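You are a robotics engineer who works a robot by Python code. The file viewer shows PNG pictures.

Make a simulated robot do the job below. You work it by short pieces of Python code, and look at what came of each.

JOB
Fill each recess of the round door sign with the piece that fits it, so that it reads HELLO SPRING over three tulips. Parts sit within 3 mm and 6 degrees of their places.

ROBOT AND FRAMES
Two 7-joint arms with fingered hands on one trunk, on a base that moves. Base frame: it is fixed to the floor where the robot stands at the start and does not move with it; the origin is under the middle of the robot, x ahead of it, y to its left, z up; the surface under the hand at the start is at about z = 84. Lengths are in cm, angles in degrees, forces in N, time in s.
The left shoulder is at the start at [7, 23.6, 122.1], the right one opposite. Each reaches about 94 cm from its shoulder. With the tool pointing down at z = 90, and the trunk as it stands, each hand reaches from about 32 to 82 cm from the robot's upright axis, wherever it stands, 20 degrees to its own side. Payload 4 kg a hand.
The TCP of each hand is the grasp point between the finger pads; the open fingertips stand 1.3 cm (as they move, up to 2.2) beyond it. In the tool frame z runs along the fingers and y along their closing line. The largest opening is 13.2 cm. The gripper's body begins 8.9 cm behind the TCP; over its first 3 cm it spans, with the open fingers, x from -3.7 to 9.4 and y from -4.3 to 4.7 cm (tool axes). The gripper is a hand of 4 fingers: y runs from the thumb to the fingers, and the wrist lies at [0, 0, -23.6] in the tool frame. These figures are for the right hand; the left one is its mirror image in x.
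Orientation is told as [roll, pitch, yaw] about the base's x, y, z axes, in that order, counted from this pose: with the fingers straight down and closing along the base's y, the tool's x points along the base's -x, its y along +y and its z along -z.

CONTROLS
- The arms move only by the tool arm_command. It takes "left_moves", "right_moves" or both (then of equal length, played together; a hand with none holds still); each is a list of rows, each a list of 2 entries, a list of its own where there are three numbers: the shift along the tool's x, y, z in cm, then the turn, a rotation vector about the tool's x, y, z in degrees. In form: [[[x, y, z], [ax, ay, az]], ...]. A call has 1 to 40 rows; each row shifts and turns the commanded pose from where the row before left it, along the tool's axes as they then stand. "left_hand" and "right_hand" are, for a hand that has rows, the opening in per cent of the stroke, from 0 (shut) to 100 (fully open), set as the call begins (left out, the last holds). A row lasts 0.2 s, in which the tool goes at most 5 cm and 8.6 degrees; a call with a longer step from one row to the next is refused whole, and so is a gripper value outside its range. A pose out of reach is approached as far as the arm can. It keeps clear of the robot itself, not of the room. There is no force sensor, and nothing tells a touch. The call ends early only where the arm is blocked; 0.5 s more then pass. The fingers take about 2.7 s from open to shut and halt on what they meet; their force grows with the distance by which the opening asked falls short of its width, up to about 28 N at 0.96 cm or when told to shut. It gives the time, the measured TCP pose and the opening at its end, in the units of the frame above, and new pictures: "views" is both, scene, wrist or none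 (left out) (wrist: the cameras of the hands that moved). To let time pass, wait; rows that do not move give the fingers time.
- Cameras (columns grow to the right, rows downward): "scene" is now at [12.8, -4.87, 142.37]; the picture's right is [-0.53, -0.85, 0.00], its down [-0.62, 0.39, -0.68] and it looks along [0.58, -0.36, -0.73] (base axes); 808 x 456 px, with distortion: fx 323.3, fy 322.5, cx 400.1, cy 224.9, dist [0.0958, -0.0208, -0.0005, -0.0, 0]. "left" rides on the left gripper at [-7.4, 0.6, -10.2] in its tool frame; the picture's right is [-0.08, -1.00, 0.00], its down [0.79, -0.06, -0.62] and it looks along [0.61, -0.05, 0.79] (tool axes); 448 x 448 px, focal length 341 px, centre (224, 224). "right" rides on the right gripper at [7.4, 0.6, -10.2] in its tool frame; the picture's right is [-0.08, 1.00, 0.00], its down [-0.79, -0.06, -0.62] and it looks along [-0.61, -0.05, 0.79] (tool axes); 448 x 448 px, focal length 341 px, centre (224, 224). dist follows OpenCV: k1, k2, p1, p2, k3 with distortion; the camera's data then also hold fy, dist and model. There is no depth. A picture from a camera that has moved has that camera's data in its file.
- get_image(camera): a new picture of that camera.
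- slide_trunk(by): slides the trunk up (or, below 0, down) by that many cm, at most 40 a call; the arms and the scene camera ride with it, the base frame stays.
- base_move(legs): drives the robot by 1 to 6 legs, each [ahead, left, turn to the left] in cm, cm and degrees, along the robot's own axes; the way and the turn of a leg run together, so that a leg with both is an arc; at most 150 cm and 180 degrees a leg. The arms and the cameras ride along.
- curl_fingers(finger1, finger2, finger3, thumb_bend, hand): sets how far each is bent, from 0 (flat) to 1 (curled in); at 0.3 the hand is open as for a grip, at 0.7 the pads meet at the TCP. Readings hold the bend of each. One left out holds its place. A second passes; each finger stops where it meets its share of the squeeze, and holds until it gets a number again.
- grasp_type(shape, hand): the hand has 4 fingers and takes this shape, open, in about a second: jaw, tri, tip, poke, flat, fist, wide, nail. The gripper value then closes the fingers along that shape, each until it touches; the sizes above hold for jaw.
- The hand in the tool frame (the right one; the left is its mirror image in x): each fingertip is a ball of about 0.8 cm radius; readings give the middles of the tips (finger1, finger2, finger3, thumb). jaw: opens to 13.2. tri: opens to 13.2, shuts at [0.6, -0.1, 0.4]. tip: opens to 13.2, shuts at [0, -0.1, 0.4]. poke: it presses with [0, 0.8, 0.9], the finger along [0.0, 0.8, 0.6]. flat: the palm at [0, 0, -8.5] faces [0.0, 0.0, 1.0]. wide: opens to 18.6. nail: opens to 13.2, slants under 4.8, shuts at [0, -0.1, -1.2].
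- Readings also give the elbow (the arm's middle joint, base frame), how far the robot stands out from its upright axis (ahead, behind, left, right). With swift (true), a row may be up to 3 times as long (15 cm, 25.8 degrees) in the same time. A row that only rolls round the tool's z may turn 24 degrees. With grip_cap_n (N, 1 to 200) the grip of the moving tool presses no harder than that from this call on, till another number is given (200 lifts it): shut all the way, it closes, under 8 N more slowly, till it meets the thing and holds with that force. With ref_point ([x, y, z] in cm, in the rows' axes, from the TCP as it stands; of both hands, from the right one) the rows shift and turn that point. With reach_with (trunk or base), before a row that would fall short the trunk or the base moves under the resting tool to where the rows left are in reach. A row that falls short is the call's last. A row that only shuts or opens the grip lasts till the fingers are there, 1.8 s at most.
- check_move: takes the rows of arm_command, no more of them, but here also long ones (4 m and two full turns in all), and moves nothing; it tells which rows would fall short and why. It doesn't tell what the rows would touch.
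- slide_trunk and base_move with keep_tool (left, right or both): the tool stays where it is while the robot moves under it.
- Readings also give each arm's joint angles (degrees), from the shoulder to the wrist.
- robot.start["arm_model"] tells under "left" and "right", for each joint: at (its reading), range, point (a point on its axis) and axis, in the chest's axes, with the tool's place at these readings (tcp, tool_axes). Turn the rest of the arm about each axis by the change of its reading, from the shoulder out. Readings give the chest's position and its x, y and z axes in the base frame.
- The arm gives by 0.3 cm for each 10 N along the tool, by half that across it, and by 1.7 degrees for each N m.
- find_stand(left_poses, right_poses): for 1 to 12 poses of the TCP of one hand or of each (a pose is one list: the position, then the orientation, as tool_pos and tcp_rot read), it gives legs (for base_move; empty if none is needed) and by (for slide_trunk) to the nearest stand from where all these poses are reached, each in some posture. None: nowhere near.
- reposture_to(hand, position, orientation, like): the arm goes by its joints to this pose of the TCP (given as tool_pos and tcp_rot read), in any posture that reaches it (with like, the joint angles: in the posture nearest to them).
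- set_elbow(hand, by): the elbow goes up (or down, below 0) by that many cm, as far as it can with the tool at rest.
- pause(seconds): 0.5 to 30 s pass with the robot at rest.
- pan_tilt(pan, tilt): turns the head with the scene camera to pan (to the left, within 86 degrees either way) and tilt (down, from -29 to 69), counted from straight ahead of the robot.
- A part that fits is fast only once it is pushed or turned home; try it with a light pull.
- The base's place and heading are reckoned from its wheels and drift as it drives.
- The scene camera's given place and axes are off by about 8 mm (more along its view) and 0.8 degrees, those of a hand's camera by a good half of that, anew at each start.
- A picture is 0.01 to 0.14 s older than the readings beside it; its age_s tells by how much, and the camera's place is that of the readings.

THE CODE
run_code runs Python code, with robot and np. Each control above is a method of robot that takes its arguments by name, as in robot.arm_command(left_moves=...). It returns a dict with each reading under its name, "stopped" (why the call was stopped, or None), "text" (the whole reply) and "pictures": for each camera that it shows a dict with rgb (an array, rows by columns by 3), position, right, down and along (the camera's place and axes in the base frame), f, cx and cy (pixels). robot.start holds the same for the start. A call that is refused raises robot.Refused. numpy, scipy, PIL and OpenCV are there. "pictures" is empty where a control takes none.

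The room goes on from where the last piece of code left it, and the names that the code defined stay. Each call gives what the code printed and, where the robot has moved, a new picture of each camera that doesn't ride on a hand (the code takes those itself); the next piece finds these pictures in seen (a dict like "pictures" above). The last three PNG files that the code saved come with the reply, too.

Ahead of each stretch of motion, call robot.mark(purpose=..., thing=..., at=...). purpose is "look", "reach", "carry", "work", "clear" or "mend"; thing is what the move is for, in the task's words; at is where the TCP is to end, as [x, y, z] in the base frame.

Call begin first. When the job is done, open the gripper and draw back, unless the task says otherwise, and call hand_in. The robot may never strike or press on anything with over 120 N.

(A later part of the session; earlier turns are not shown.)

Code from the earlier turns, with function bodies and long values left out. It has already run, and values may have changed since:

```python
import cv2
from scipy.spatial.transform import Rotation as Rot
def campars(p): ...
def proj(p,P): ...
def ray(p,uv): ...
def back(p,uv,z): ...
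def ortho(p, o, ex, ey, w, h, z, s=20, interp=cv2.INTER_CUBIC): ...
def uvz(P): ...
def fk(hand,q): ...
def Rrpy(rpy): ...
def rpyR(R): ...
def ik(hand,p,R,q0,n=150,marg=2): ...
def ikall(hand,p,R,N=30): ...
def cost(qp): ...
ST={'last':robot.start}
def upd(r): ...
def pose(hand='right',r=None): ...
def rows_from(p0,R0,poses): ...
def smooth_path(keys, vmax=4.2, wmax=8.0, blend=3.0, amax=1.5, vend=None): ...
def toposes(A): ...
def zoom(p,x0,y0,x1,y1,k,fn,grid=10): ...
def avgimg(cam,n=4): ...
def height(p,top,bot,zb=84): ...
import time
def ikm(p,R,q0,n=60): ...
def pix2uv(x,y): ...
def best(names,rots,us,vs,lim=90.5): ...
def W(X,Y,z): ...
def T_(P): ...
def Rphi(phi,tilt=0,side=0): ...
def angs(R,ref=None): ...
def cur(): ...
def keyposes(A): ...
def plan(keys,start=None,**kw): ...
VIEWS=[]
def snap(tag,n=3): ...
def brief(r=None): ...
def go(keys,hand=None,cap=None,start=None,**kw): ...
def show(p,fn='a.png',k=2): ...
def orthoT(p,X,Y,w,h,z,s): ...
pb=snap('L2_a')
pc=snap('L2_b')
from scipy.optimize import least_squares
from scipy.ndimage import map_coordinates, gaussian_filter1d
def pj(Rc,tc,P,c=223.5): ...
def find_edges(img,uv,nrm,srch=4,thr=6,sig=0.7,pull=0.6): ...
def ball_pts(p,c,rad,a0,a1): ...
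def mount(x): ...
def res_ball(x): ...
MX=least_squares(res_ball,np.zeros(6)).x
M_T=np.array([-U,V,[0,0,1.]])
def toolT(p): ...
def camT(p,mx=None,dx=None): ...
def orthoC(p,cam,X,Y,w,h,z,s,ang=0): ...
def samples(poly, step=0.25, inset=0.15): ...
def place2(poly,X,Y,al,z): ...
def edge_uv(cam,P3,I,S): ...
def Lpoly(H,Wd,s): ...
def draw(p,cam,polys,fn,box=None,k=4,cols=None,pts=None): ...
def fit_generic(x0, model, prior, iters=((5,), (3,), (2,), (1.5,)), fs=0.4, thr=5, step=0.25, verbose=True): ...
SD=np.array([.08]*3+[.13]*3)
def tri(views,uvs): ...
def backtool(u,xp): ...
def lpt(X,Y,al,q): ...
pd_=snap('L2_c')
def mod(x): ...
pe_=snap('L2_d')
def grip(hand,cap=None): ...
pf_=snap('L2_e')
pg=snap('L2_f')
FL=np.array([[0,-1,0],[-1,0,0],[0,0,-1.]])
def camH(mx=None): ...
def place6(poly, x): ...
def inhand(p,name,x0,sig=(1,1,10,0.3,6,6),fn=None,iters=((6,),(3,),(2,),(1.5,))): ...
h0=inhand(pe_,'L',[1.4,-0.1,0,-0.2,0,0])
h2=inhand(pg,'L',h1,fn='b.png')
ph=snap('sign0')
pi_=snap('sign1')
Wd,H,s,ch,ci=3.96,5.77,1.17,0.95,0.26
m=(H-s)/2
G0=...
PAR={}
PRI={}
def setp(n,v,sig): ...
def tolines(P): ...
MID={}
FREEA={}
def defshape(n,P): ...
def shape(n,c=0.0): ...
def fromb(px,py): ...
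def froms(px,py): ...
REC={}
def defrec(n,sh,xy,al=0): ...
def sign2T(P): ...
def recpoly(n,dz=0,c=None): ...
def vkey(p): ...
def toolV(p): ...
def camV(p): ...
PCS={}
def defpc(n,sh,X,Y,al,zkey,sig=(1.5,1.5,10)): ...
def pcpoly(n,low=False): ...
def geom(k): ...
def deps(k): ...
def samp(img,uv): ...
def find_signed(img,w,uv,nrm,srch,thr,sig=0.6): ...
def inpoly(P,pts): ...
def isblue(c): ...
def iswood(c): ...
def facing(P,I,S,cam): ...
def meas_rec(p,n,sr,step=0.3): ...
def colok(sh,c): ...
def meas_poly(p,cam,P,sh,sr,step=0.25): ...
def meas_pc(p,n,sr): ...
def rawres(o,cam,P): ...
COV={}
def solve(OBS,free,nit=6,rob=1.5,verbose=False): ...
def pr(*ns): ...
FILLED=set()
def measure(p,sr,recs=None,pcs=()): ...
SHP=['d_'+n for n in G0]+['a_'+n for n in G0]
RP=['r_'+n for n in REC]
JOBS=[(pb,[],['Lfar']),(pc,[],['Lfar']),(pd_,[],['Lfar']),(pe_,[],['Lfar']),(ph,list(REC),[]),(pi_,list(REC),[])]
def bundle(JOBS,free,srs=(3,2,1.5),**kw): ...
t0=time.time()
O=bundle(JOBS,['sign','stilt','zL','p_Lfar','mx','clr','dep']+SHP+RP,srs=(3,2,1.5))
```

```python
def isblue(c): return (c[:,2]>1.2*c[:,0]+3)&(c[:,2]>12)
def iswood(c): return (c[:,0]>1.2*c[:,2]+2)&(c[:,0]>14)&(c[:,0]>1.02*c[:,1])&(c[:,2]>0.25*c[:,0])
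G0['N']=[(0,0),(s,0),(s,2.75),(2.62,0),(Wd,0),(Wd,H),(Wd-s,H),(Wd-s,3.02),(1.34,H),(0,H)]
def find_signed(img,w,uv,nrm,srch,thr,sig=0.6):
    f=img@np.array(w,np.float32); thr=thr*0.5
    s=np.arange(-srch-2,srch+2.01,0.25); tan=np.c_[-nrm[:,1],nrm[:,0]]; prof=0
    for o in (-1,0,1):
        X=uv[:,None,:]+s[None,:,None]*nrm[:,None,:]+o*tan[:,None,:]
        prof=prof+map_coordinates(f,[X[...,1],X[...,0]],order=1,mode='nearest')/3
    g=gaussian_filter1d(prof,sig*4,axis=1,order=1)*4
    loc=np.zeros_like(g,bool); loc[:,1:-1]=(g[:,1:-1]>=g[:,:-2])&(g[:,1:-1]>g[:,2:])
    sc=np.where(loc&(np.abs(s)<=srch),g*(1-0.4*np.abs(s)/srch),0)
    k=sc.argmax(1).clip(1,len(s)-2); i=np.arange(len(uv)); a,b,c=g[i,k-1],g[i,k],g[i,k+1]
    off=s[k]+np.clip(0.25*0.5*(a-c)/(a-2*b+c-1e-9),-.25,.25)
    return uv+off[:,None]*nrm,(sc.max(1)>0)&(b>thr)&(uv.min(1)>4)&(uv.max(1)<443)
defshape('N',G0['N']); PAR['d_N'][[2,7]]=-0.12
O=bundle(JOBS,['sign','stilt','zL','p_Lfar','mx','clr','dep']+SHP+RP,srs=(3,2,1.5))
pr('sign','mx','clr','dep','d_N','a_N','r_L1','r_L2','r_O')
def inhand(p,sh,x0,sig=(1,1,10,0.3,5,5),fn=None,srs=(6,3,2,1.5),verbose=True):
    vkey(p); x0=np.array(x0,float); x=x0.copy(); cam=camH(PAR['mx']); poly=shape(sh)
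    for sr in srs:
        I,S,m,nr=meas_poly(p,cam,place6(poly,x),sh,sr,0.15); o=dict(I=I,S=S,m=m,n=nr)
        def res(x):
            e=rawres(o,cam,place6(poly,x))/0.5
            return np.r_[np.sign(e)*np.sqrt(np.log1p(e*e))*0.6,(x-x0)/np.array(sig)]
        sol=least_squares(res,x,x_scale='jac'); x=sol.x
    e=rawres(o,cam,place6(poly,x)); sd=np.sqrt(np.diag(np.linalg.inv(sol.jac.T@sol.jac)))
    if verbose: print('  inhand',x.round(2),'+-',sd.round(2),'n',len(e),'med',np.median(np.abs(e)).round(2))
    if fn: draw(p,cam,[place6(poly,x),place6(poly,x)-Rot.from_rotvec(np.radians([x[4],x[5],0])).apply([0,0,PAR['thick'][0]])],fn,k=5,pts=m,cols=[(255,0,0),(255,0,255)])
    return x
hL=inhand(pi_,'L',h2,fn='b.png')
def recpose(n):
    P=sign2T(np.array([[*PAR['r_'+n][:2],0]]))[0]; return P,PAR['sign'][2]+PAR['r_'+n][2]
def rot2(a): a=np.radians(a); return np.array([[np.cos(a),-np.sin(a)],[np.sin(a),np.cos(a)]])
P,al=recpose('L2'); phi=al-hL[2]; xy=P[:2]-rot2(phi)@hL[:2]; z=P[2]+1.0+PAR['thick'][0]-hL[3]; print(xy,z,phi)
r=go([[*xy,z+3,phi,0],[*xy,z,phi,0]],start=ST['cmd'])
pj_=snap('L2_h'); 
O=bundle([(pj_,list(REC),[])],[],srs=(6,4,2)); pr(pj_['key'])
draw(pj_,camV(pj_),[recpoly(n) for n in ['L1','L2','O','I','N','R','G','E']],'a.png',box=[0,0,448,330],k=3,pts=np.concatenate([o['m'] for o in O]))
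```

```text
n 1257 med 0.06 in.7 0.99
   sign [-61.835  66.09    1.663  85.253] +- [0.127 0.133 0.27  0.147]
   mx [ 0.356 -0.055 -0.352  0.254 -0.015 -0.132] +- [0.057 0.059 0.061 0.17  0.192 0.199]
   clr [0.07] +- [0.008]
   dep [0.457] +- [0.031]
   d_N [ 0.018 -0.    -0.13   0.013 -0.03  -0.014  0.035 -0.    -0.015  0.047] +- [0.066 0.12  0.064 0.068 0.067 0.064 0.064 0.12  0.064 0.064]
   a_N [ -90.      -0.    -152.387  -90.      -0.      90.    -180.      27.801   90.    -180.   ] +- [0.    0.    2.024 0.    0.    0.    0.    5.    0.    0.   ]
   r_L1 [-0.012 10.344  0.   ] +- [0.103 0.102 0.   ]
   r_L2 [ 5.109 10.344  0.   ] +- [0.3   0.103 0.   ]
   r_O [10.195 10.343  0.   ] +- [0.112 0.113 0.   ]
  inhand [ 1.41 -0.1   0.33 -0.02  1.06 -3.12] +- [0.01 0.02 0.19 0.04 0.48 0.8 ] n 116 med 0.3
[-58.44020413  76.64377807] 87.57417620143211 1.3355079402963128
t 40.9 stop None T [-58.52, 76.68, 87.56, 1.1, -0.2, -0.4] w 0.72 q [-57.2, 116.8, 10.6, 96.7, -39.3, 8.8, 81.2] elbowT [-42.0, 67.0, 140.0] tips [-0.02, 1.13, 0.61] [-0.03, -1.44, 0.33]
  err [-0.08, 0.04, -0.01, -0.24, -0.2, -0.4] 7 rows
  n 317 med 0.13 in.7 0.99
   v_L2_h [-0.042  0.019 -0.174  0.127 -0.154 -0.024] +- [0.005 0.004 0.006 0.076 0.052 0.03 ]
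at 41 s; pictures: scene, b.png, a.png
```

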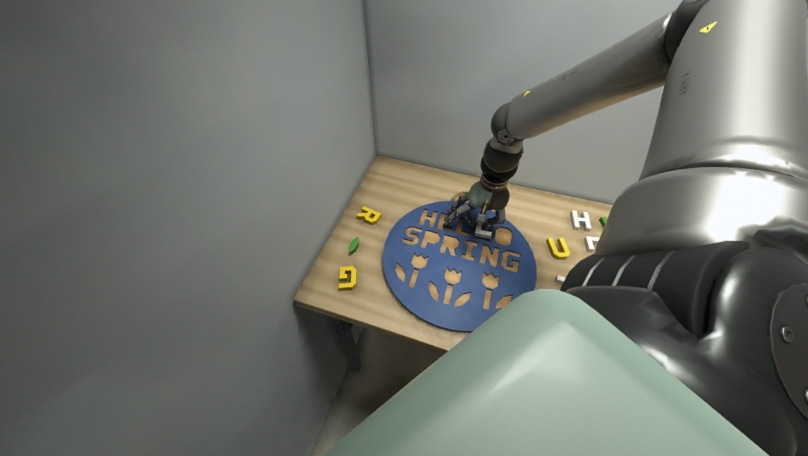

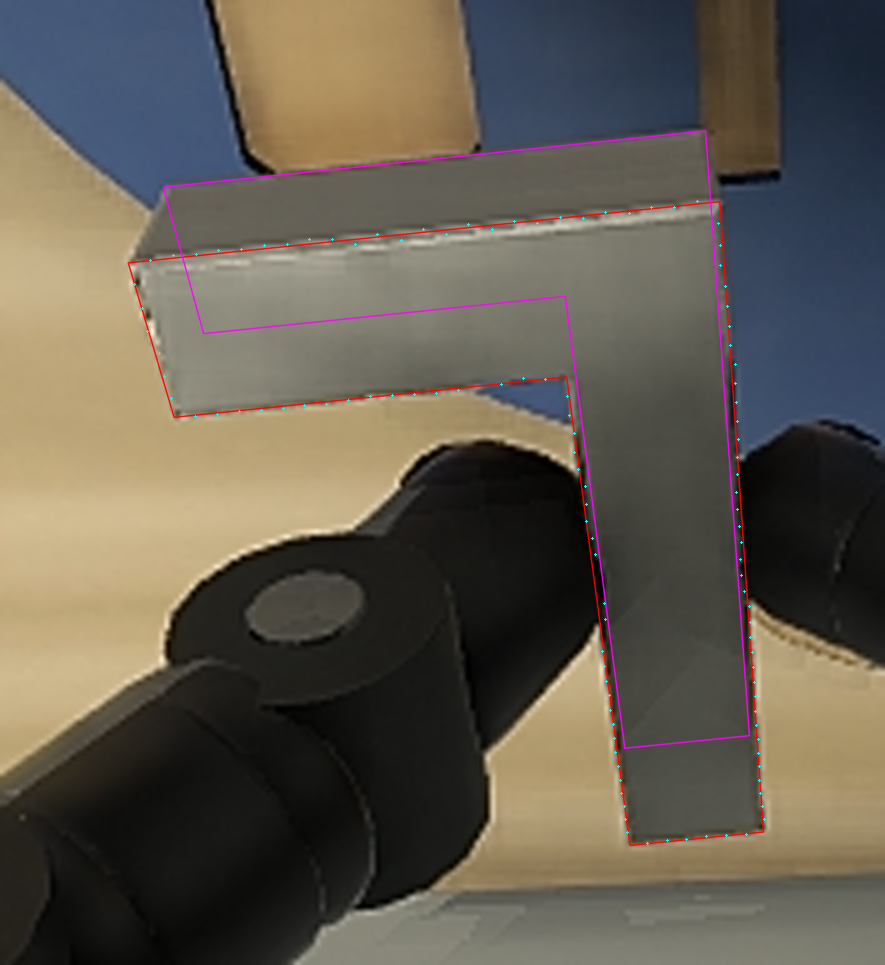

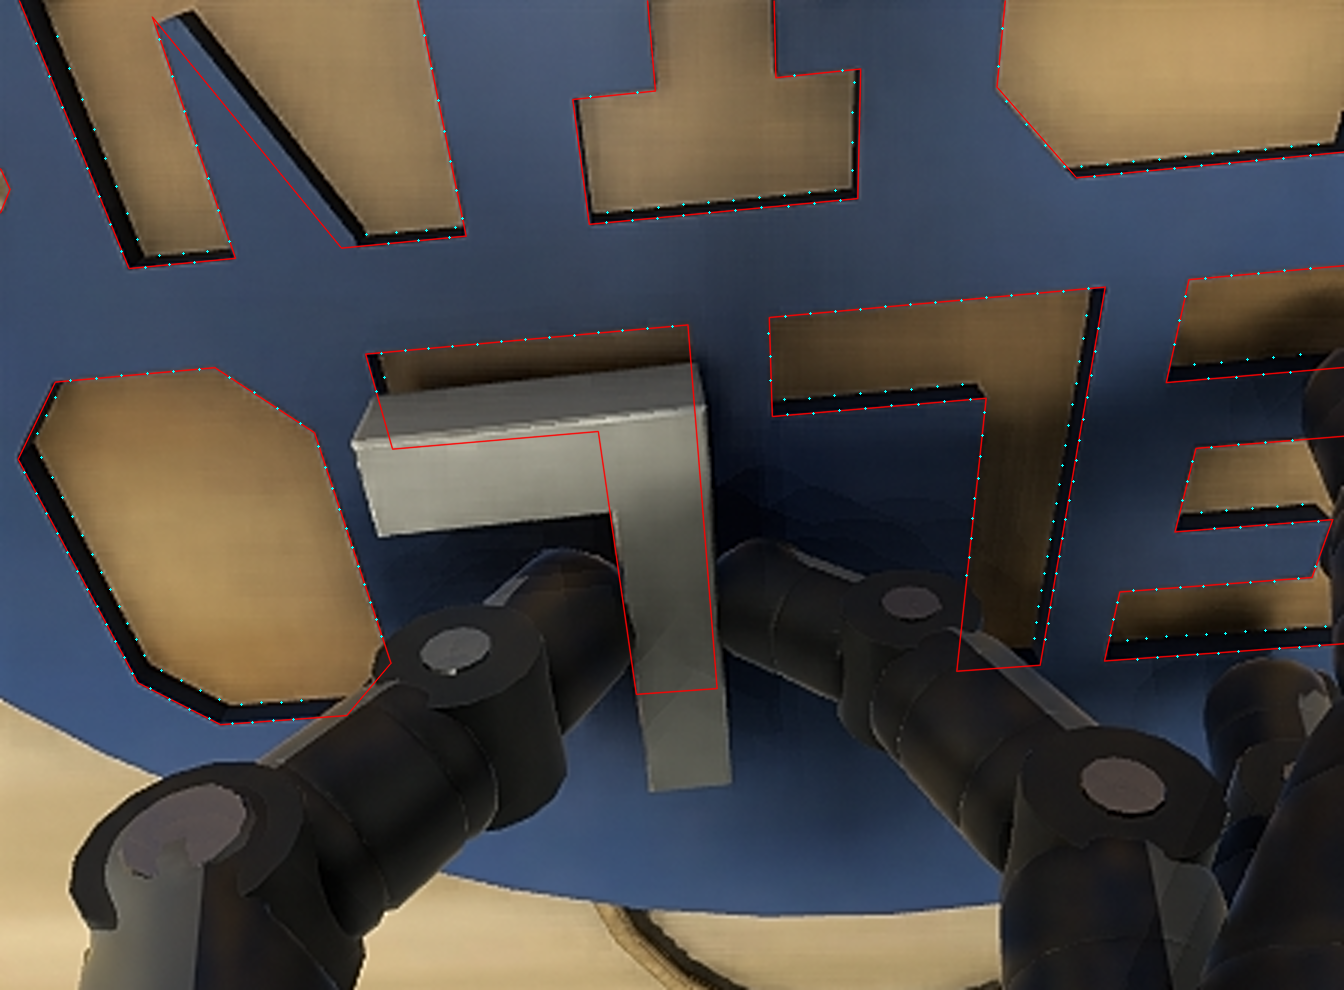

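```python
G0['N']=[(0,0),(s,0),(s,3.15),(2.84,0),(Wd,0),(Wd,H),(Wd-s,H),(Wd-s,2.62),(1.12,H),(0,H)]
defshape('N',G0['N'])
JOBS.append((pj_,list(REC),[]))
FREE=['sign','stilt','zL','p_Lfar','mx','clr','dep']
O=bundle(JOBS,FREE+SHP+RP,srs=(4,2,1.5))
pr('sign','stilt','mx','clr','dep','d_N','a_N','d_L','r_L1','r_L2','r_O',pj_['key'])
def tiltR(x): return Rot.from_rotvec(np.radians([x[4],x[5],0]))
def lowpoly(poly,x): return place6(poly,x)-tiltR(x).apply([0,0,PAR['thick'][0]])
def inhand(p,sh,x0,sig=(1,1,10,0.3,5,5),fn=None,srs=(6,3,2,1.5),verbose=True):
    vkey(p); x0=np.array(x0,float); x=x0.copy(); cam=camH(PAR['mx']); poly=shape(sh)
    for sr in srs:
        P=place6(poly,x); I,S,m,nr=meas_poly(p,cam,P,sh,sr,0.15)
        X,fc=facing(P,I,S,cam)
        o=dict(I=I,S=S,m=m,n=nr,sd=np.where(fc>0.03,1.0,0.5))
        Pl=lowpoly(poly,x); I,S=samples(Pl,0.15,0.15); X,fc=facing(Pl,I,S,cam); uv,nr=edge_uv(cam,Pl,I,S)
        Xr=X+(cam[1]-X)*(PAR['thick'][0]/(cam[1][2]-X[:,2]))[:,None]
        m,ok,g=find_edges(p['f32'],uv,nr,min(sr,3),3.0)
        ok&=(fc>0.13)&(inpoly(P,Xr)<-0.12)&(inpoly(P,(Xr+X)/2)<0)&(sr<=3)
        o2=dict(I=I[ok],S=S[ok],m=m[ok],n=nr[ok],sd=np.full(ok.sum(),0.6))
        def res(x):
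            e=np.r_[rawres(o,cam,place6(poly,x))/o['sd'],rawres(o2,cam,lowpoly(poly,x))/o2['sd']]
            return np.r_[np.sign(e)*np.sqrt(np.log1p(e*e))*0.6,(x-x0)/np.array(sig)]
        sol=least_squares(res,x,x_scale='jac'); x=sol.x
    e=rawres(o,cam,place6(poly,x)); e2=rawres(o2,cam,lowpoly(poly,x)); sd=np.sqrt(np.diag(np.linalg.inv(sol.jac.T@sol.jac)))
    if verbose: print('  inhand',x.round(2),'+-',sd.round(2),'n',len(e),len(e2),'med',np.median(np.abs(e)).round(2),'low',np.median(e2).round(2) if len(e2) else None)
    if fn: draw(p,cam,[place6(poly,x),lowpoly(poly,x)],fn,k=5,pts=np.r_[o['m'],o2['m']],cols=[(255,0,0),(255,0,255)])
    return x
for p in (pe_,pf_,pg,ph,pi_): inhand(p,'L',hL if p is not pe_ else h0)
hL=inhand(pj_,'L',hL,fn='b.png')
def handT(p):
    R,t=toolV(p); return R@FL,t
def offset(p,sh,h,n,flip=0):
    # where the held piece's bottom face stands relative to its recess (table frame)
    R,t=handT(p); Rp=R@tiltR(h).as_matrix()@Rot.from_euler('z',h[2],degrees=True).as_matrix()
    cb=t+R@(np.array([h[0],h[1],h[3]]))-Rp[:,2]*PAR['thick'][0]
    P,al=recpose(n); e=Rot.from_matrix(Rp@Rot.from_euler('z',-(al+flip),degrees=True).as_matrix()).as_rotvec(degrees=True)
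    return cb-P,e,cb
print(offset(pj_,'L',hL,'L2'))
```

```text
n 1604 med 0.06 in.7 0.99
   sign [-61.799  66.086   1.644  85.405] +- [0.108 0.111 0.241 0.105]
   stilt [-0.036  0.013] +- [0.164 0.16 ]
   mx [ 0.366 -0.04  -0.343  0.311  0.041 -0.123] +- [0.052 0.052 0.059 0.135 0.163 0.195]
   clr [0.071] +- [0.005]
   dep [0.477] +- [0.01]
   d_N [ 0.    -0.     0.011 -0.005  0.001 -0.005 -0.001  0.006 -0.001  0.003] +- [0.065 0.12  0.059 0.066 0.058 0.06  0.057 0.054 0.06  0.057]
   a_N [ -90.      -0.    -152.657  -90.      -0.      90.    -180.      27.409   90.    -180.   ] +- [0.    0.    1.944 0.    0.    0.    0.    0.585 0.    0.   ]
   d_L [ 0.009  0.    -0.002 -0.004 -0.011  0.001] +- [0.067 0.067 0.067 0.066 0.069 0.067]
   r_L1 [-0.017 10.322  0.   ] +- [0.096 0.1   0.   ]
   r_L2 [ 5.078 10.325  0.   ] +- [0.1   0.101 0.   ]
   r_O [10.164 10.311  0.   ] +- [0.101 0.103 0.   ]
   v_L2_h [-0.013  0.012 -0.071  0.043 -0.061 -0.005] +- [0.06  0.06  0.062 0.114 0.104 0.086]
  inhand [ 1.42 -0.13 -0.62 -0.1  -0.57 -0.11] +- [0.01 0.02 0.17 0.03 0.38 0.74] n 112 25 med 0.23 low 0.18
  inhand [ 1.42 -0.14 -0.09  0.   -0.31 -1.4 ] +- [0.01 0.02 0.18 0.03 0.38 0.77] n 107 25 med 0.28 low 0.23
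  inhand [ 1.42 -0.08 -0.38 -0.13 -0.06 -4.38] +- [0.01 0.03 0.49 0.08 0.69 1.43] n 51 25 med 0.36 low 0.02
  inhand [ 1.39 -0.13  0.12  0.01  0.21 -3.11] +- [0.01 0.02 0.18 0.03 0.38 0.78] n 113 25 med 0.21 low 0.06
  inhand [ 1.41 -0.12  0.27  0.01  0.86 -3.19] +- [0.01 0.02 0.18 0.03 0.4  0.79] n 116 25 med 0.29 low 0.05
  inhand [ 1.41 -0.13  0.43  0.03  0.66 -2.98] +- [0.01 0.02 0.18 0.04 0.38 0.75] n 117 25 med 0.28 low 0.1
(array([-0.12022534,  0.12422063,  0.86574296]), array([ 0.89593684, -2.69031028, -0.11603323]), array([-57.13956387,  76.67658838,  86.26347293]))
at 41 s; pictures: b.png
```

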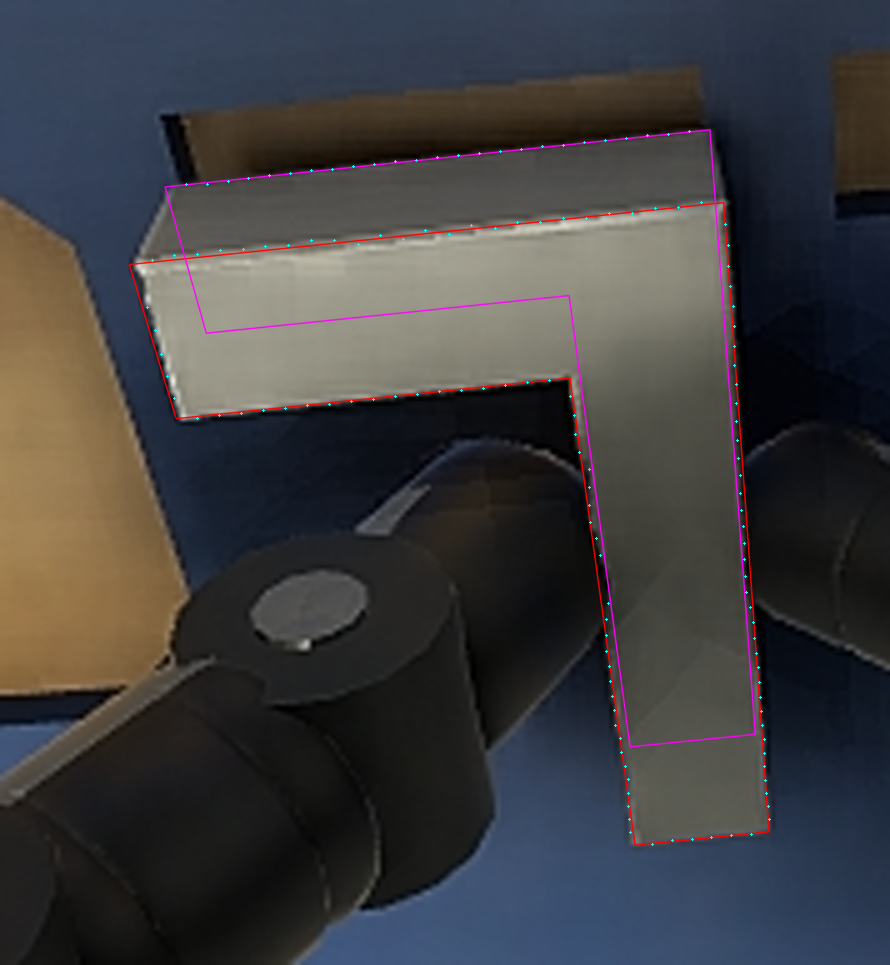

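```python
def relmove(p,steps,hand=None,cap=None):
    # steps: list of (dpos, drot, pivot) cumulative from the pose of view p, in the table frame
    R,t=toolV(p); poses=[]
    for dp,dr,pv in steps:
        Q=Rot.from_rotvec(np.radians(dr)).as_matrix(); pv=t if pv is None else pv
        poses.append((pv+Q@(t-pv)+np.array(dp),Q@R))
    rows=rows_from(t,R,poses)
    a=dict(right_moves=rows)
    if hand is not None: a['right_hand']=float(hand)
    if cap is not None: a['grip_cap_n']=cap
    r=upd(robot.arm_command(**a))
    c=ST['cmd']; P=W(*c[:3]); Rm=Rphi(*c[3:6])
    for d,w in rows: P=P+Rm@np.array(d); Rm=Rm@Rot.from_rotvec(np.radians(w)).as_matrix()
    ST['cmd']=np.r_[T_(P),angs(Rm,c[3])]; ST['phi']=ST['cmd'][3]
    brief(r); print('  err',np.round(cur()-ST['cmd'],2).tolist()); return r
def locate(p,pcs=(),srs=(6,4,2,1.5)):
    O=bundle([(p,None,pcs)],[],srs=srs); pr(p['key']); return O
def overlay(p,sh,h,n,fn='a.png',O=None,box=(60,40,400,320),k=3):
    R,t=handT(p); ps=[recpoly(n)]; cols=[(255,0,0)]
    if h is not None: ps+=[place6(shape(sh),h)@R.T+t,lowpoly(shape(sh),h)@R.T+t]; cols+=[(0,255,0),(255,0,255)]
    draw(p,camV(p),ps,fn,box=box,k=k,cols=cols,pts=None if O is None else np.concatenate([o['m'] for o in O]))
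d,e,cb=offset(pj_,'L',hL,'L2')
r=relmove(pj_,[([-d[0],-d[1],(0.2-d[2])*0.5],-e,cb),([-d[0],-d[1],0.2-d[2]],-e,cb)])
pk=snap('L2_i'); O=locate(pk); hL=inhand(pk,'L',hL); print(offset(pk,'L',hL,'L2')); overlay(pk,'L',hL,'L2',O=O,k=4,box=(90,80,340,290))
```

```text
t 41.8 stop None T [-58.36, 76.6, 87.09, 1.2, 0.6, -2.5] w 0.74 q [-56.9, 114.5, 10.1, 96.3, -37.5, 9.3, 79.3] elbowT [-40.0, 67.0, 139.0] tips [-0.02, 1.13, 0.61] [-0.03, -1.44, 0.33]
  err [-0.1, 0.06, 0.11, -0.26, -0.24, 0.21]
  n 318 med 0.07 in.7 1.0
   v_L2_i [ 0.006 -0.028 -0.052 -0.023  0.02  -0.056] +- [0.004 0.003 0.005 0.076 0.049 0.027]
  inhand [ 1.42 -0.11  0.44  0.03  0.18 -3.4 ] +- [0.01 0.02 0.2  0.04 0.38 0.77] n 118 25 med 0.34 low 0.1
(array([ 0.0619535 , -0.04147843,  0.2506356 ]), array([-0.42936985, -0.86701127, -0.13323782]), array([-56.95738503,  76.51088932,  85.64836557]))
at 42 s; pictures: scene, a.png
```

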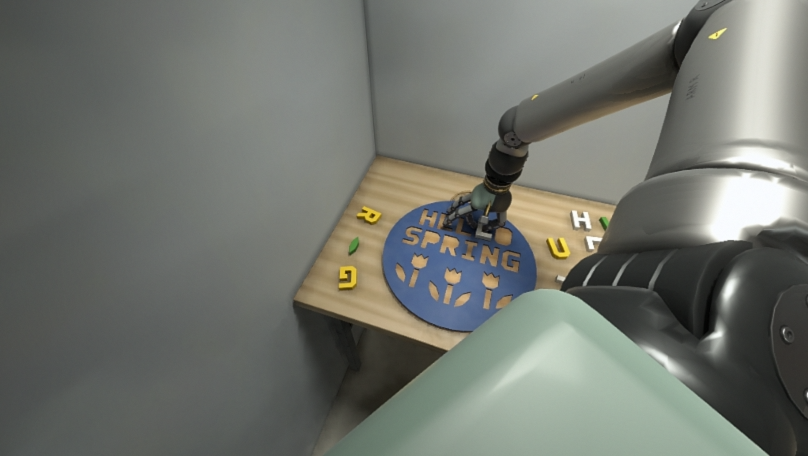

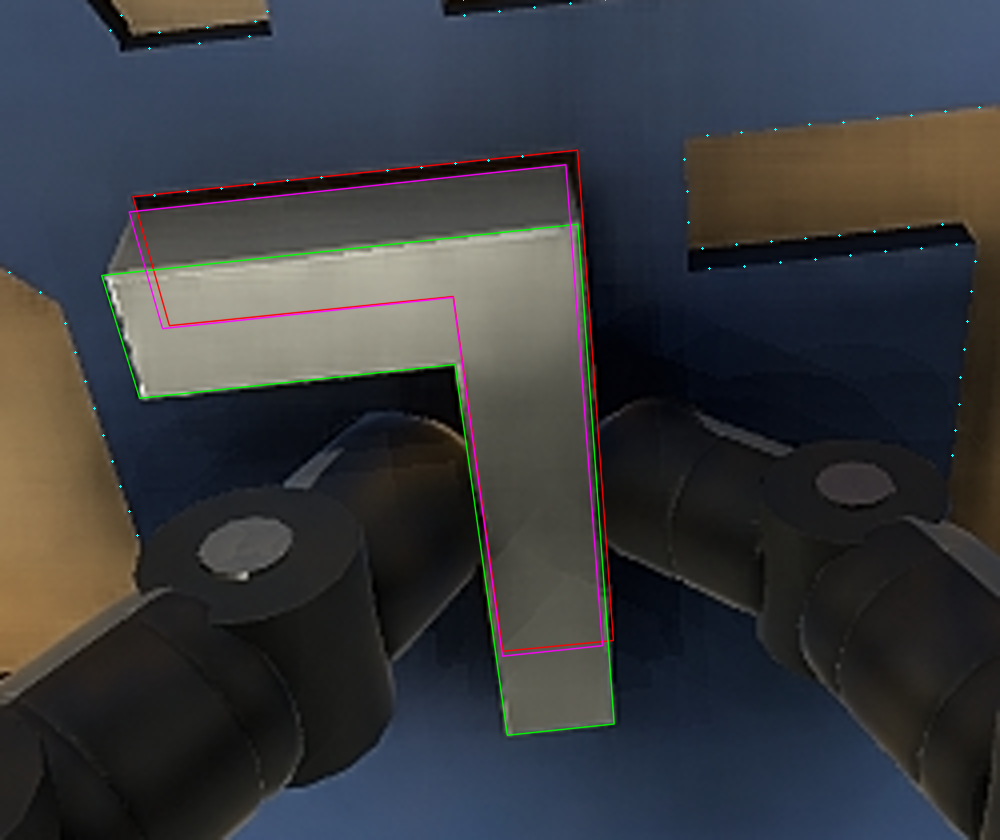

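```python
d,e,cb=offset(pk,'L',hL,'L2')
r=relmove(pk,[([-d[0],-d[1],-0.1],[0,0,0],cb),([-d[0],-d[1],-0.2-d[2]],[0,0,0],cb)])
pl=snap('L2_j'); O=locate(pl); hL=inhand(pl,'L',hL); print(offset(pl,'L',hL,'L2'),handT(pl)[1]-handT(pk)[1]); overlay(pl,'L',hL,'L2',O=O,k=4,box=(90,80,340,290))
```

```text
t 42.7 stop None T [-58.43, 76.57, 86.97, 1.5, 0.7, -2.6] w 0.87 q [-57.6, 114.8, 10.3, 95.8, -37.1, 9.7, 78.9] elbowT [-41.0, 66.0, 139.0] tips [0.11, 1.13, 0.53] [0.0, -1.34, 0.3]
  err [-0.11, -0.01, 0.44, 0.04, -0.14, 0.11]
  n 302 med 0.07 in.7 0.99
   v_L2_j [ 0.006 -0.007 -0.058  0.03   0.064  0.02 ] +- [0.004 0.003 0.005 0.077 0.05  0.027]
  inhand [ 1.38 -0.12 -0.08  0.1   0.99 -4.08] +- [0.01 0.02 0.18 0.03 0.37 0.75] n 114 25 med 0.3 low 0.07
(array([0.05004033, 0.00221659, 0.2439703 ]), array([ 0.39351574, -1.41175524, -0.20372697]), array([-56.9692982 ,  76.55458434,  85.64170027])) [ 0.01533897  0.02562568 -0.07287926]
at 43 s; pictures: scene, a.png
```

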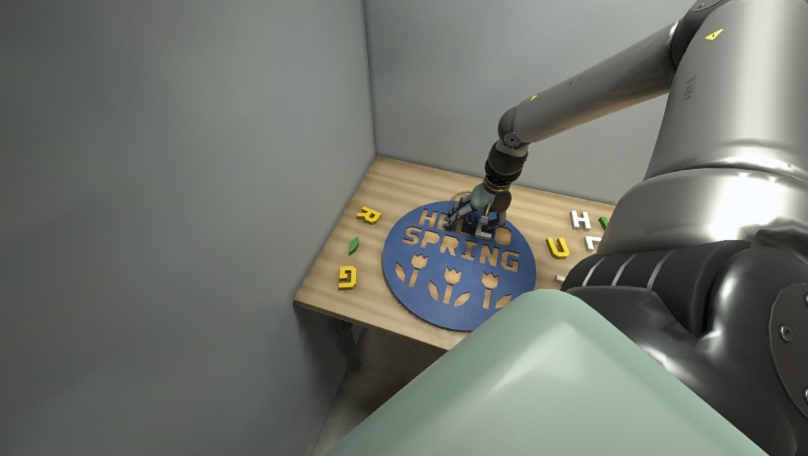

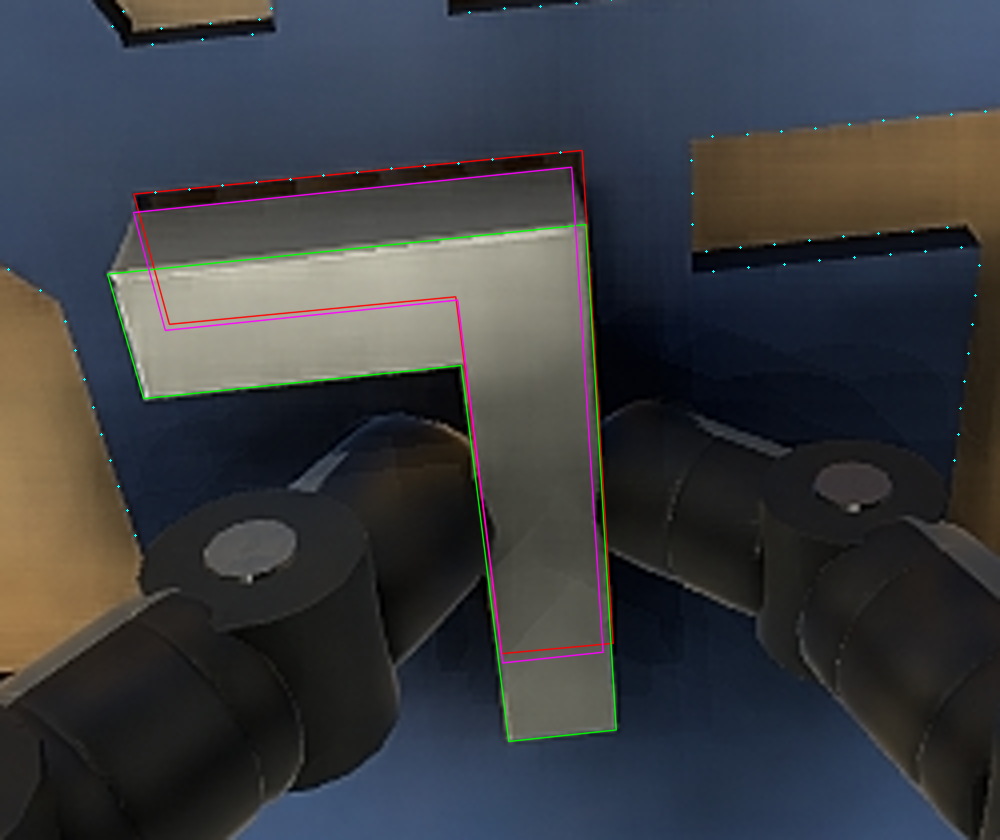

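```python
r=relmove(pl,[([0,0,0.32],[0,0,0],None)])
pm=snap('L2_k'); O=locate(pm); hL=inhand(pm,'L',hL); d,e,cb=offset(pm,'L',hL,'L2'); print(d,e,handT(pm)[1]-handT(pl)[1])
if max(abs(d[0]),abs(d[1]))<0.055:
    robot.mark(purpose='clear',thing='second letter L',at=W(*ST['cmd'][:3]).tolist())
    r=grip(15)
    pn=snap('L2_l'); O=locate(pn); overlay(pn,'L',None,'L2',O=O,k=4,box=(90,80,340,290))
```

```text
t 43.2 stop None T [-58.46, 76.58, 86.99, 1.7, 0.7, -2.7] w 0.86 q [-57.2, 114.6, 10.2, 96.0, -37.3, 9.7, 78.8] elbowT [-41.0, 67.0, 139.0] tips [0.11, 1.13, 0.53] [0.03, -1.38, 0.32]
  err [-0.14, -0.0, 0.14, 0.24, -0.14, 0.01]
  n 307 med 0.07 in.7 0.99
   v_L2_k [ 0.006 -0.014 -0.056  0.008  0.022 -0.063] +- [0.004 0.003 0.005 0.077 0.05  0.027]
  inhand [ 1.41 -0.1   0.3   0.08  1.06 -3.8 ] +- [0.01 0.02 0.19 0.03 0.38 0.79] n 114 25 med 0.35 low 0.12
[0.049682   0.02608643 0.23763113] [ 0.37659842 -1.12314859  0.19947324] [-0.03036133  0.00336991  0.01955804]
t 44.7 stop None T [-58.5, 76.57, 86.94, 1.7, 0.7, -3.1] w 2.06 q [-57.3, 114.5, 10.2, 95.9, -36.9, 9.7, 78.6] elbowT [-41.0, 67.0, 139.0] tips [0.01, 1.68, 0.54] [0.03, -1.94, 0.26]
  n 294 med 0.07 in.7 1.0
   v_L2_l [-0.052 -0.015 -0.013 -0.017  0.005  0.001] +- [0.004 0.003 0.006 0.079 0.051 0.028]
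at 45 s; pictures: scene, a.png
```

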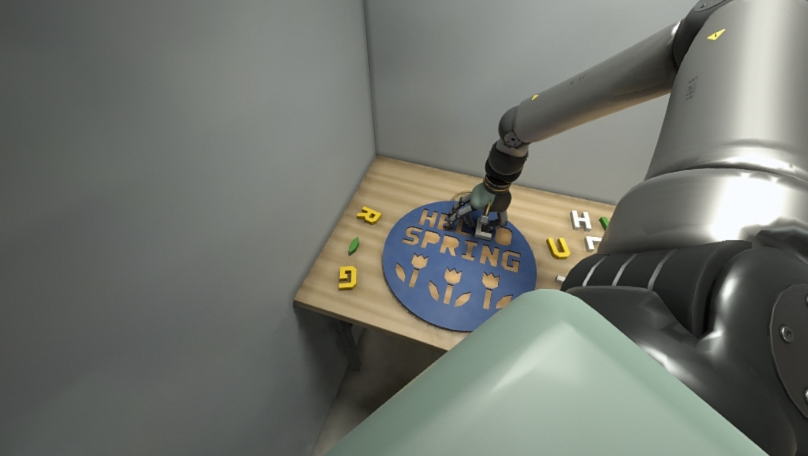

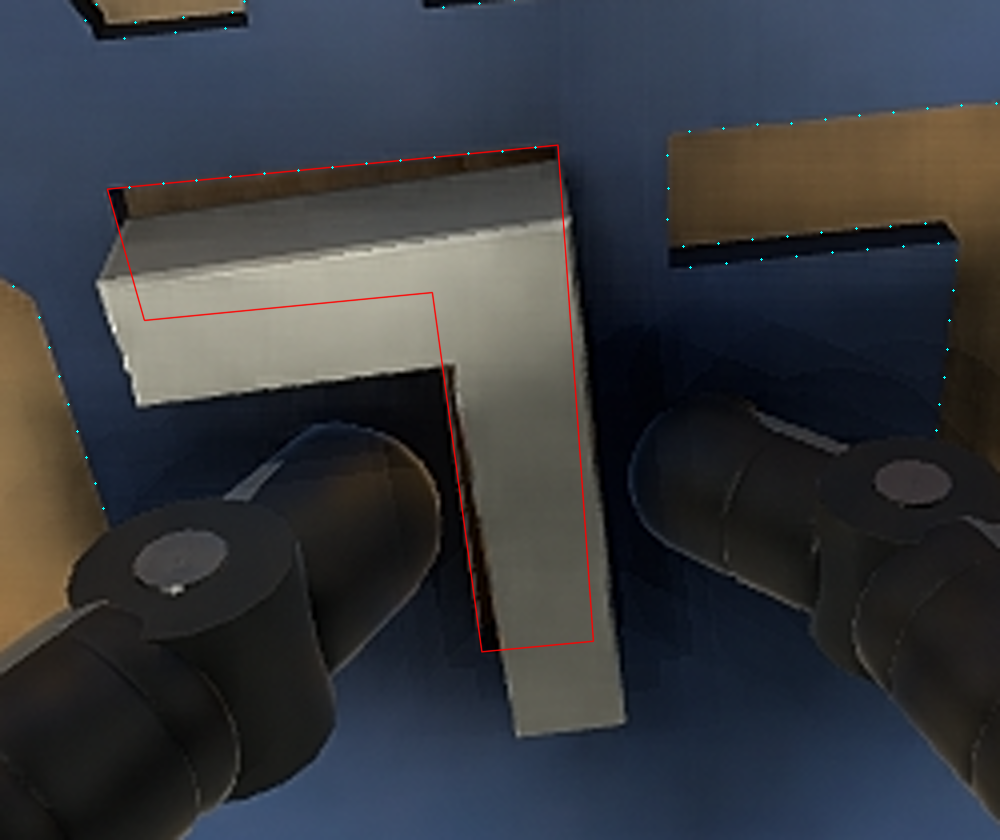

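```python
print(handT(pn)[1]-handT(pm)[1],handT(pn)[1])
h=inhand(pn,'L',[1.2,-0.05,2,-0.1,0,-2],fn='b.png',srs=(8,5,3,2,1.5)); print(offset(pn,'L',h,'L2'))
for p in VIEWS: print(p['tag'],p['width'],p['tips'][1],p['tips'][3],p['tips'][0],p['tips'][2])
```

```text
[-0.1839935   0.06615541 -0.03141547] [-58.59758539  76.70221628  86.89139956]
  inhand [ 1.4  -0.11  2.32  0.08  0.75 -2.87] +- [0.01 0.02 0.18 0.03 0.38 0.72] n 120 25 med 0.24 low 0.05
(array([-0.17991005,  0.07796995,  0.20086589]), array([0.01612256, 0.14374418, 2.31358099]), array([-57.19924859,  76.6303377 ,  85.59859586]))
L2_0 13.23 [0.06 7.44 0.5 ] [-0.03 -7.53  0.48] [ 2.33 10.14 -1.13] [-2.3  10.06 -1.17]
L2_a 6.67 [-0.03  4.18  0.61] [-0.06 -4.28  0.43] [ 2.36 10.03 -1.1 ] [-2.29 10.07 -0.94]
L2_b 2.96 [0.   2.22 0.53] [ 0.02 -2.47  0.35] [ 2.3  10.26 -1.19] [-2.31  9.77 -0.76]
L2_c 2.31 [0.07 2.08 0.39] [-0.02 -2.11  0.3 ] [ 2.28  9.98 -1.01] [-2.31  9.77 -0.76]
L2_d 2.31 [0.07 2.08 0.39] [-0.02 -2.11  0.3 ] [ 2.28  9.98 -1.01] [-2.28 10.16 -1.22]
L2_e 0.89 [0.07 1.11 0.53] [ 0.03 -1.39  0.29] [ 2.29  9.27 -0.56] [-2.37  9.06 -0.19]
L2_f 0.72 [0.   1.25 0.64] [ 0.03 -1.37  0.46] [ 2.35  8.65 -0.12] [-2.34  8.69 -0.06]
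sign0 0.72 [0.   1.25 0.64] [ 0.03 -1.37  0.46] [ 2.35  8.65 -0.12] [-2.34  8.69 -0.06]
sign1 0.79 [-0.03  1.14  0.52] [-0.03 -1.44  0.33] [2.25 8.55 0.02] [-2.33  8.68 -0.02]
L2_h 0.72 [-0.02  1.13  0.61] [-0.03 -1.44  0.33] [2.35 8.23 0.29] [-2.29  8.13  0.18]
L2_i 0.74 [-0.02  1.13  0.61] [-0.03 -1.44  0.33] [ 2.28  8.73 -0.21] [-2.37  8.72 -0.08]
L2_j 0.87 [0.11 1.13 0.53] [ 0.   -1.34  0.3 ] [2.3  7.83 0.33] [-2.33  8.01  0.3 ]
L2_k 0.86 [0.11 1.13 0.53] [ 0.03 -1.38  0.32] [2.3  7.83 0.33] [-2.31  7.82  0.42]
L2_l 2.06 [0.01 1.68 0.54] [ 0.03 -1.94  0.26] [2.3  7.83 0.33] [-2.31  7.82  0.42]
at 45 s; pictures: b.png
```

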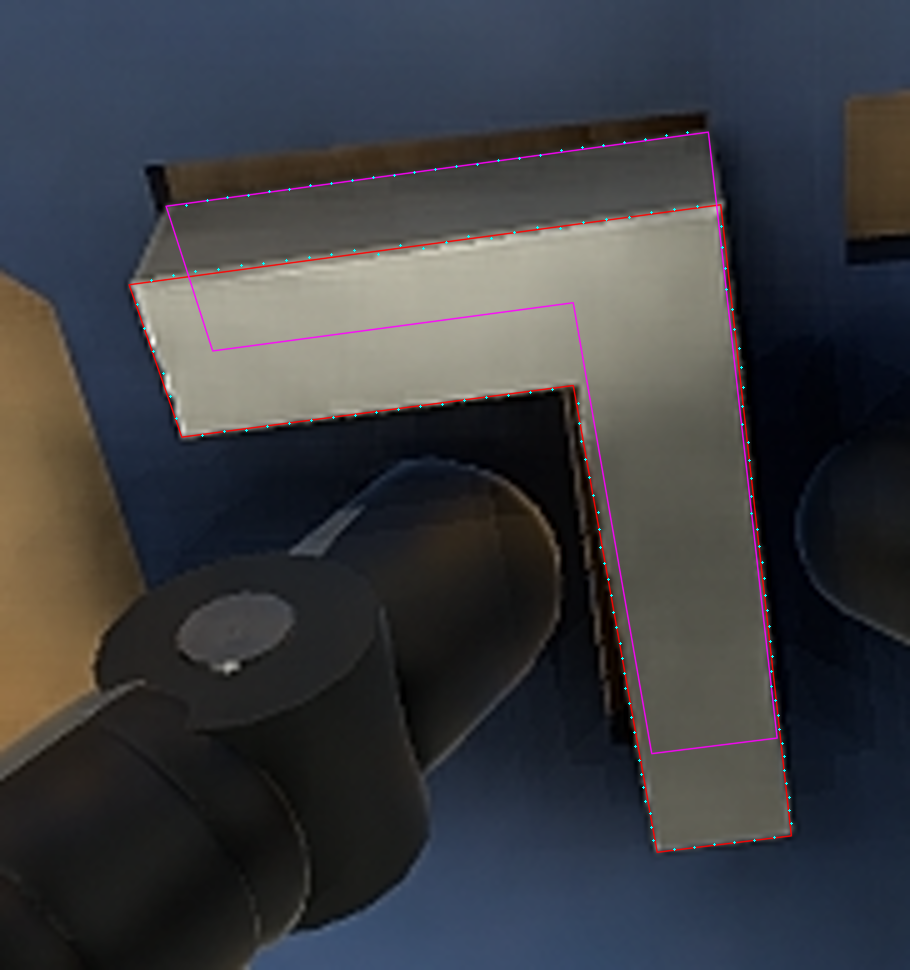

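```python
print(ST['last']['text'])
S5=avgimg('scene'); zoom(S5,420,160,540,260,8,'b.png',0); show(pn)
```

```text
time_s: 44.7
left_tool_pos: [61.54, 53.83, 77.95]
left_tcp_rot: [2.6, 7.4, 78.7]
left_width: 13.16
left_shape: jaw
left_bend: [0.3, 0.3, 0.3, 0.3]
left_fingertips: [[-2.35, 7.41, 0.5], [0.0, 7.4, 0.43], [2.22, 7.43, 0.51], [-0.03, -7.6, 0.35]]
left_joint angles: [-50.2, 42.5, 5.9, 130.5, -70.4, -48.8, -95.8]
left_elbow: [38.9, 71.53, 115.12]
right_tool_pos: [92.24, -27.88, 86.94]
right_tcp_rot: [3.1, 0.7, -52.5]
right_width: 2.06
right_shape: tip
right_bend: [0.26, 0.65, 0.26, 0.62]
right_fingertips: [[2.3, 7.83, 0.33], [0.01, 1.68, 0.54], [-2.31, 7.82, 0.42], [0.03, -1.94, 0.26]]
right_joint angles: [-57.3, 114.5, 10.2, 95.9, -36.9, 9.7, 78.6]
right_elbow: [71.8, -30.29, 139.31]
right joints allow a turn about the tool's z of: [100.0, -280.0]
trunk travel left (down, up): [-81.6, 12.4]
robot x, y, heading: [49.88, 24.97, 0.9]
stands out: [50.8, 28.8, 55.4, 62.2]
chest position: [49.89, 24.37, 133.64]
chest axes: [[0.9999, 0.0126, -0.0012], [-0.0126, 0.9999, 0.0003], [0.0012, -0.0002, 1.0]]
head pan, tilt: [-35.9, 52.0]
at 45 s; pictures: b.png, a.png
```

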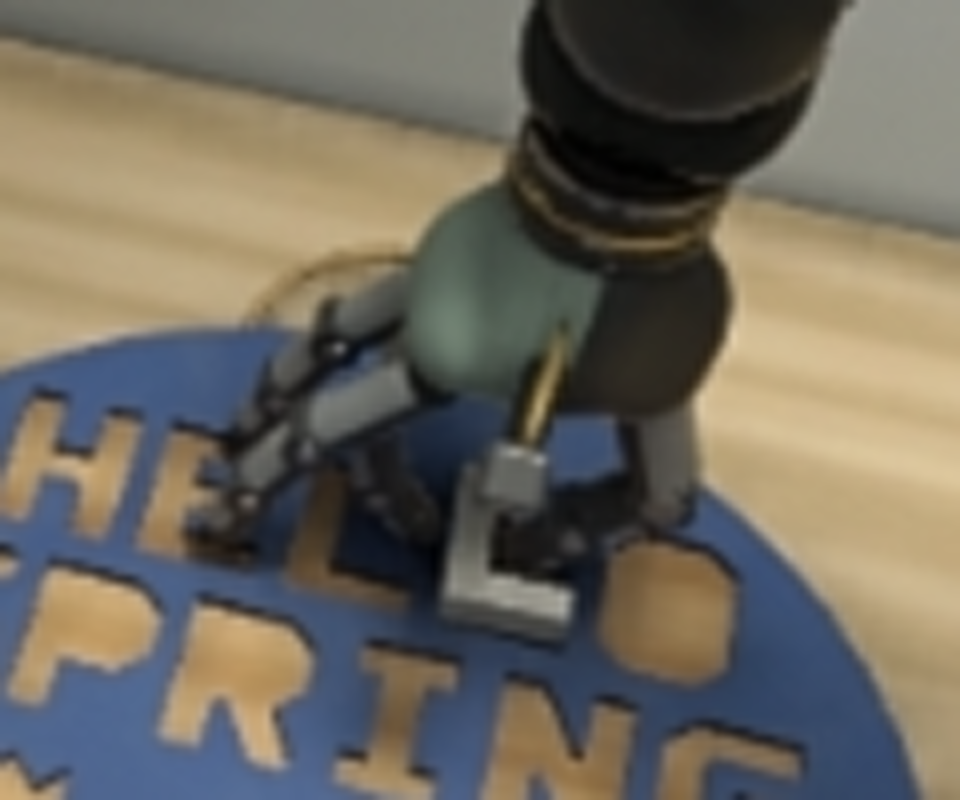

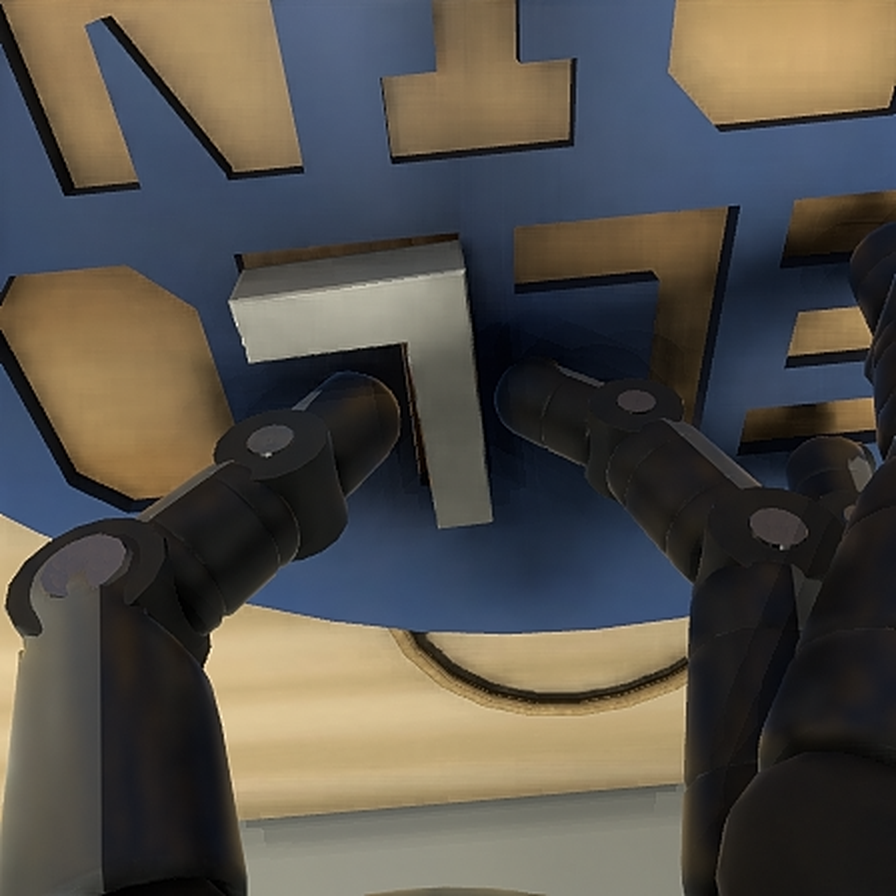

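```python
setp('thick',[1.45],0.08)
robot.mark(purpose='mend',thing='second letter L, lying on the rim of its recess',at=W(-58.5,76.5,87.2).tolist())
def Rhand(phi): return M_T@Rphi(phi)
def tomove(p,t_new,R_new):
    R,t=toolV(p); return (np.array(t_new)-t,Rot.from_matrix(R_new@R.T).as_rotvec(degrees=True),None)
d,e,cb=offset(pn,'L',h,'L2'); al=PAR['sign'][2]+e[2]
g=cb[:2]+rot2(al)@np.array([-1.395-0.03,-0.2])
dp,dr,_=tomove(pn,[g[0],g[1],PAR['sign'][3]+1.78],Rhand(al)); print(dp,dr)
r=relmove(pn,[([0,0,dp[2]],dr*0.5,None),(dp,dr,None)],cap=200)
print(r['right_bend'],r['right_fingertips'])
po=snap('L2_m'); O=locate(po); print(handT(po)[1]); h=inhand(po,'L',[1.42,0.2,0,-0.25,0,0],fn='b.png',srs=(8,5,3,2,1.5)); print(offset(po,'L',h,'L2')); show(po)
```

```text
[-0.00983797 -0.36972082  0.29398581] [ 0.88047058 -2.97175464  2.32145424]
t 45.6 stop None T [-58.46, 76.36, 87.14, 4.0, -0.1, 0.1] w 1.8 q [-58.0, 117.3, 10.4, 97.0, -38.6, 8.4, 79.1] elbowT [-42.0, 67.0, 140.0] tips [0.01, 1.68, 0.54] [-0.01, -2.0, 0.33]
  err [-0.12, 0.15, 0.0, 0.23, -0.22, -0.2]
[0.1, 0.64, 0.13, 0.64] [[2.32, 9.48, -0.57], [0.01, 1.68, 0.54], [-2.27, 9.2, -0.43], [-0.01, -2.0, 0.33]]
  n 309 med 0.07 in.7 1.0
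   v_L2_m [-0.061 -0.056 -0.023  0.064 -0.023 -0.032] +- [0.004 0.004 0.005 0.073 0.048 0.029]
[-58.47053613  76.33775369  87.04244442]
  inhand [ 1.3   0.28 -0.01 -0.23  0.72 -0.83] +- [0.01 0.02 0.2  0.03 0.36 0.77] n 120 25 med 0.28 low -0.19
(array([-0.15351397,  0.17864715, -0.03569857]), array([ 0.87668701, -0.9379454 ,  2.2493914 ]), array([-57.1728525,  76.7310149,  85.3620314]))
at 46 s; pictures: scene, b.png, a.png
```

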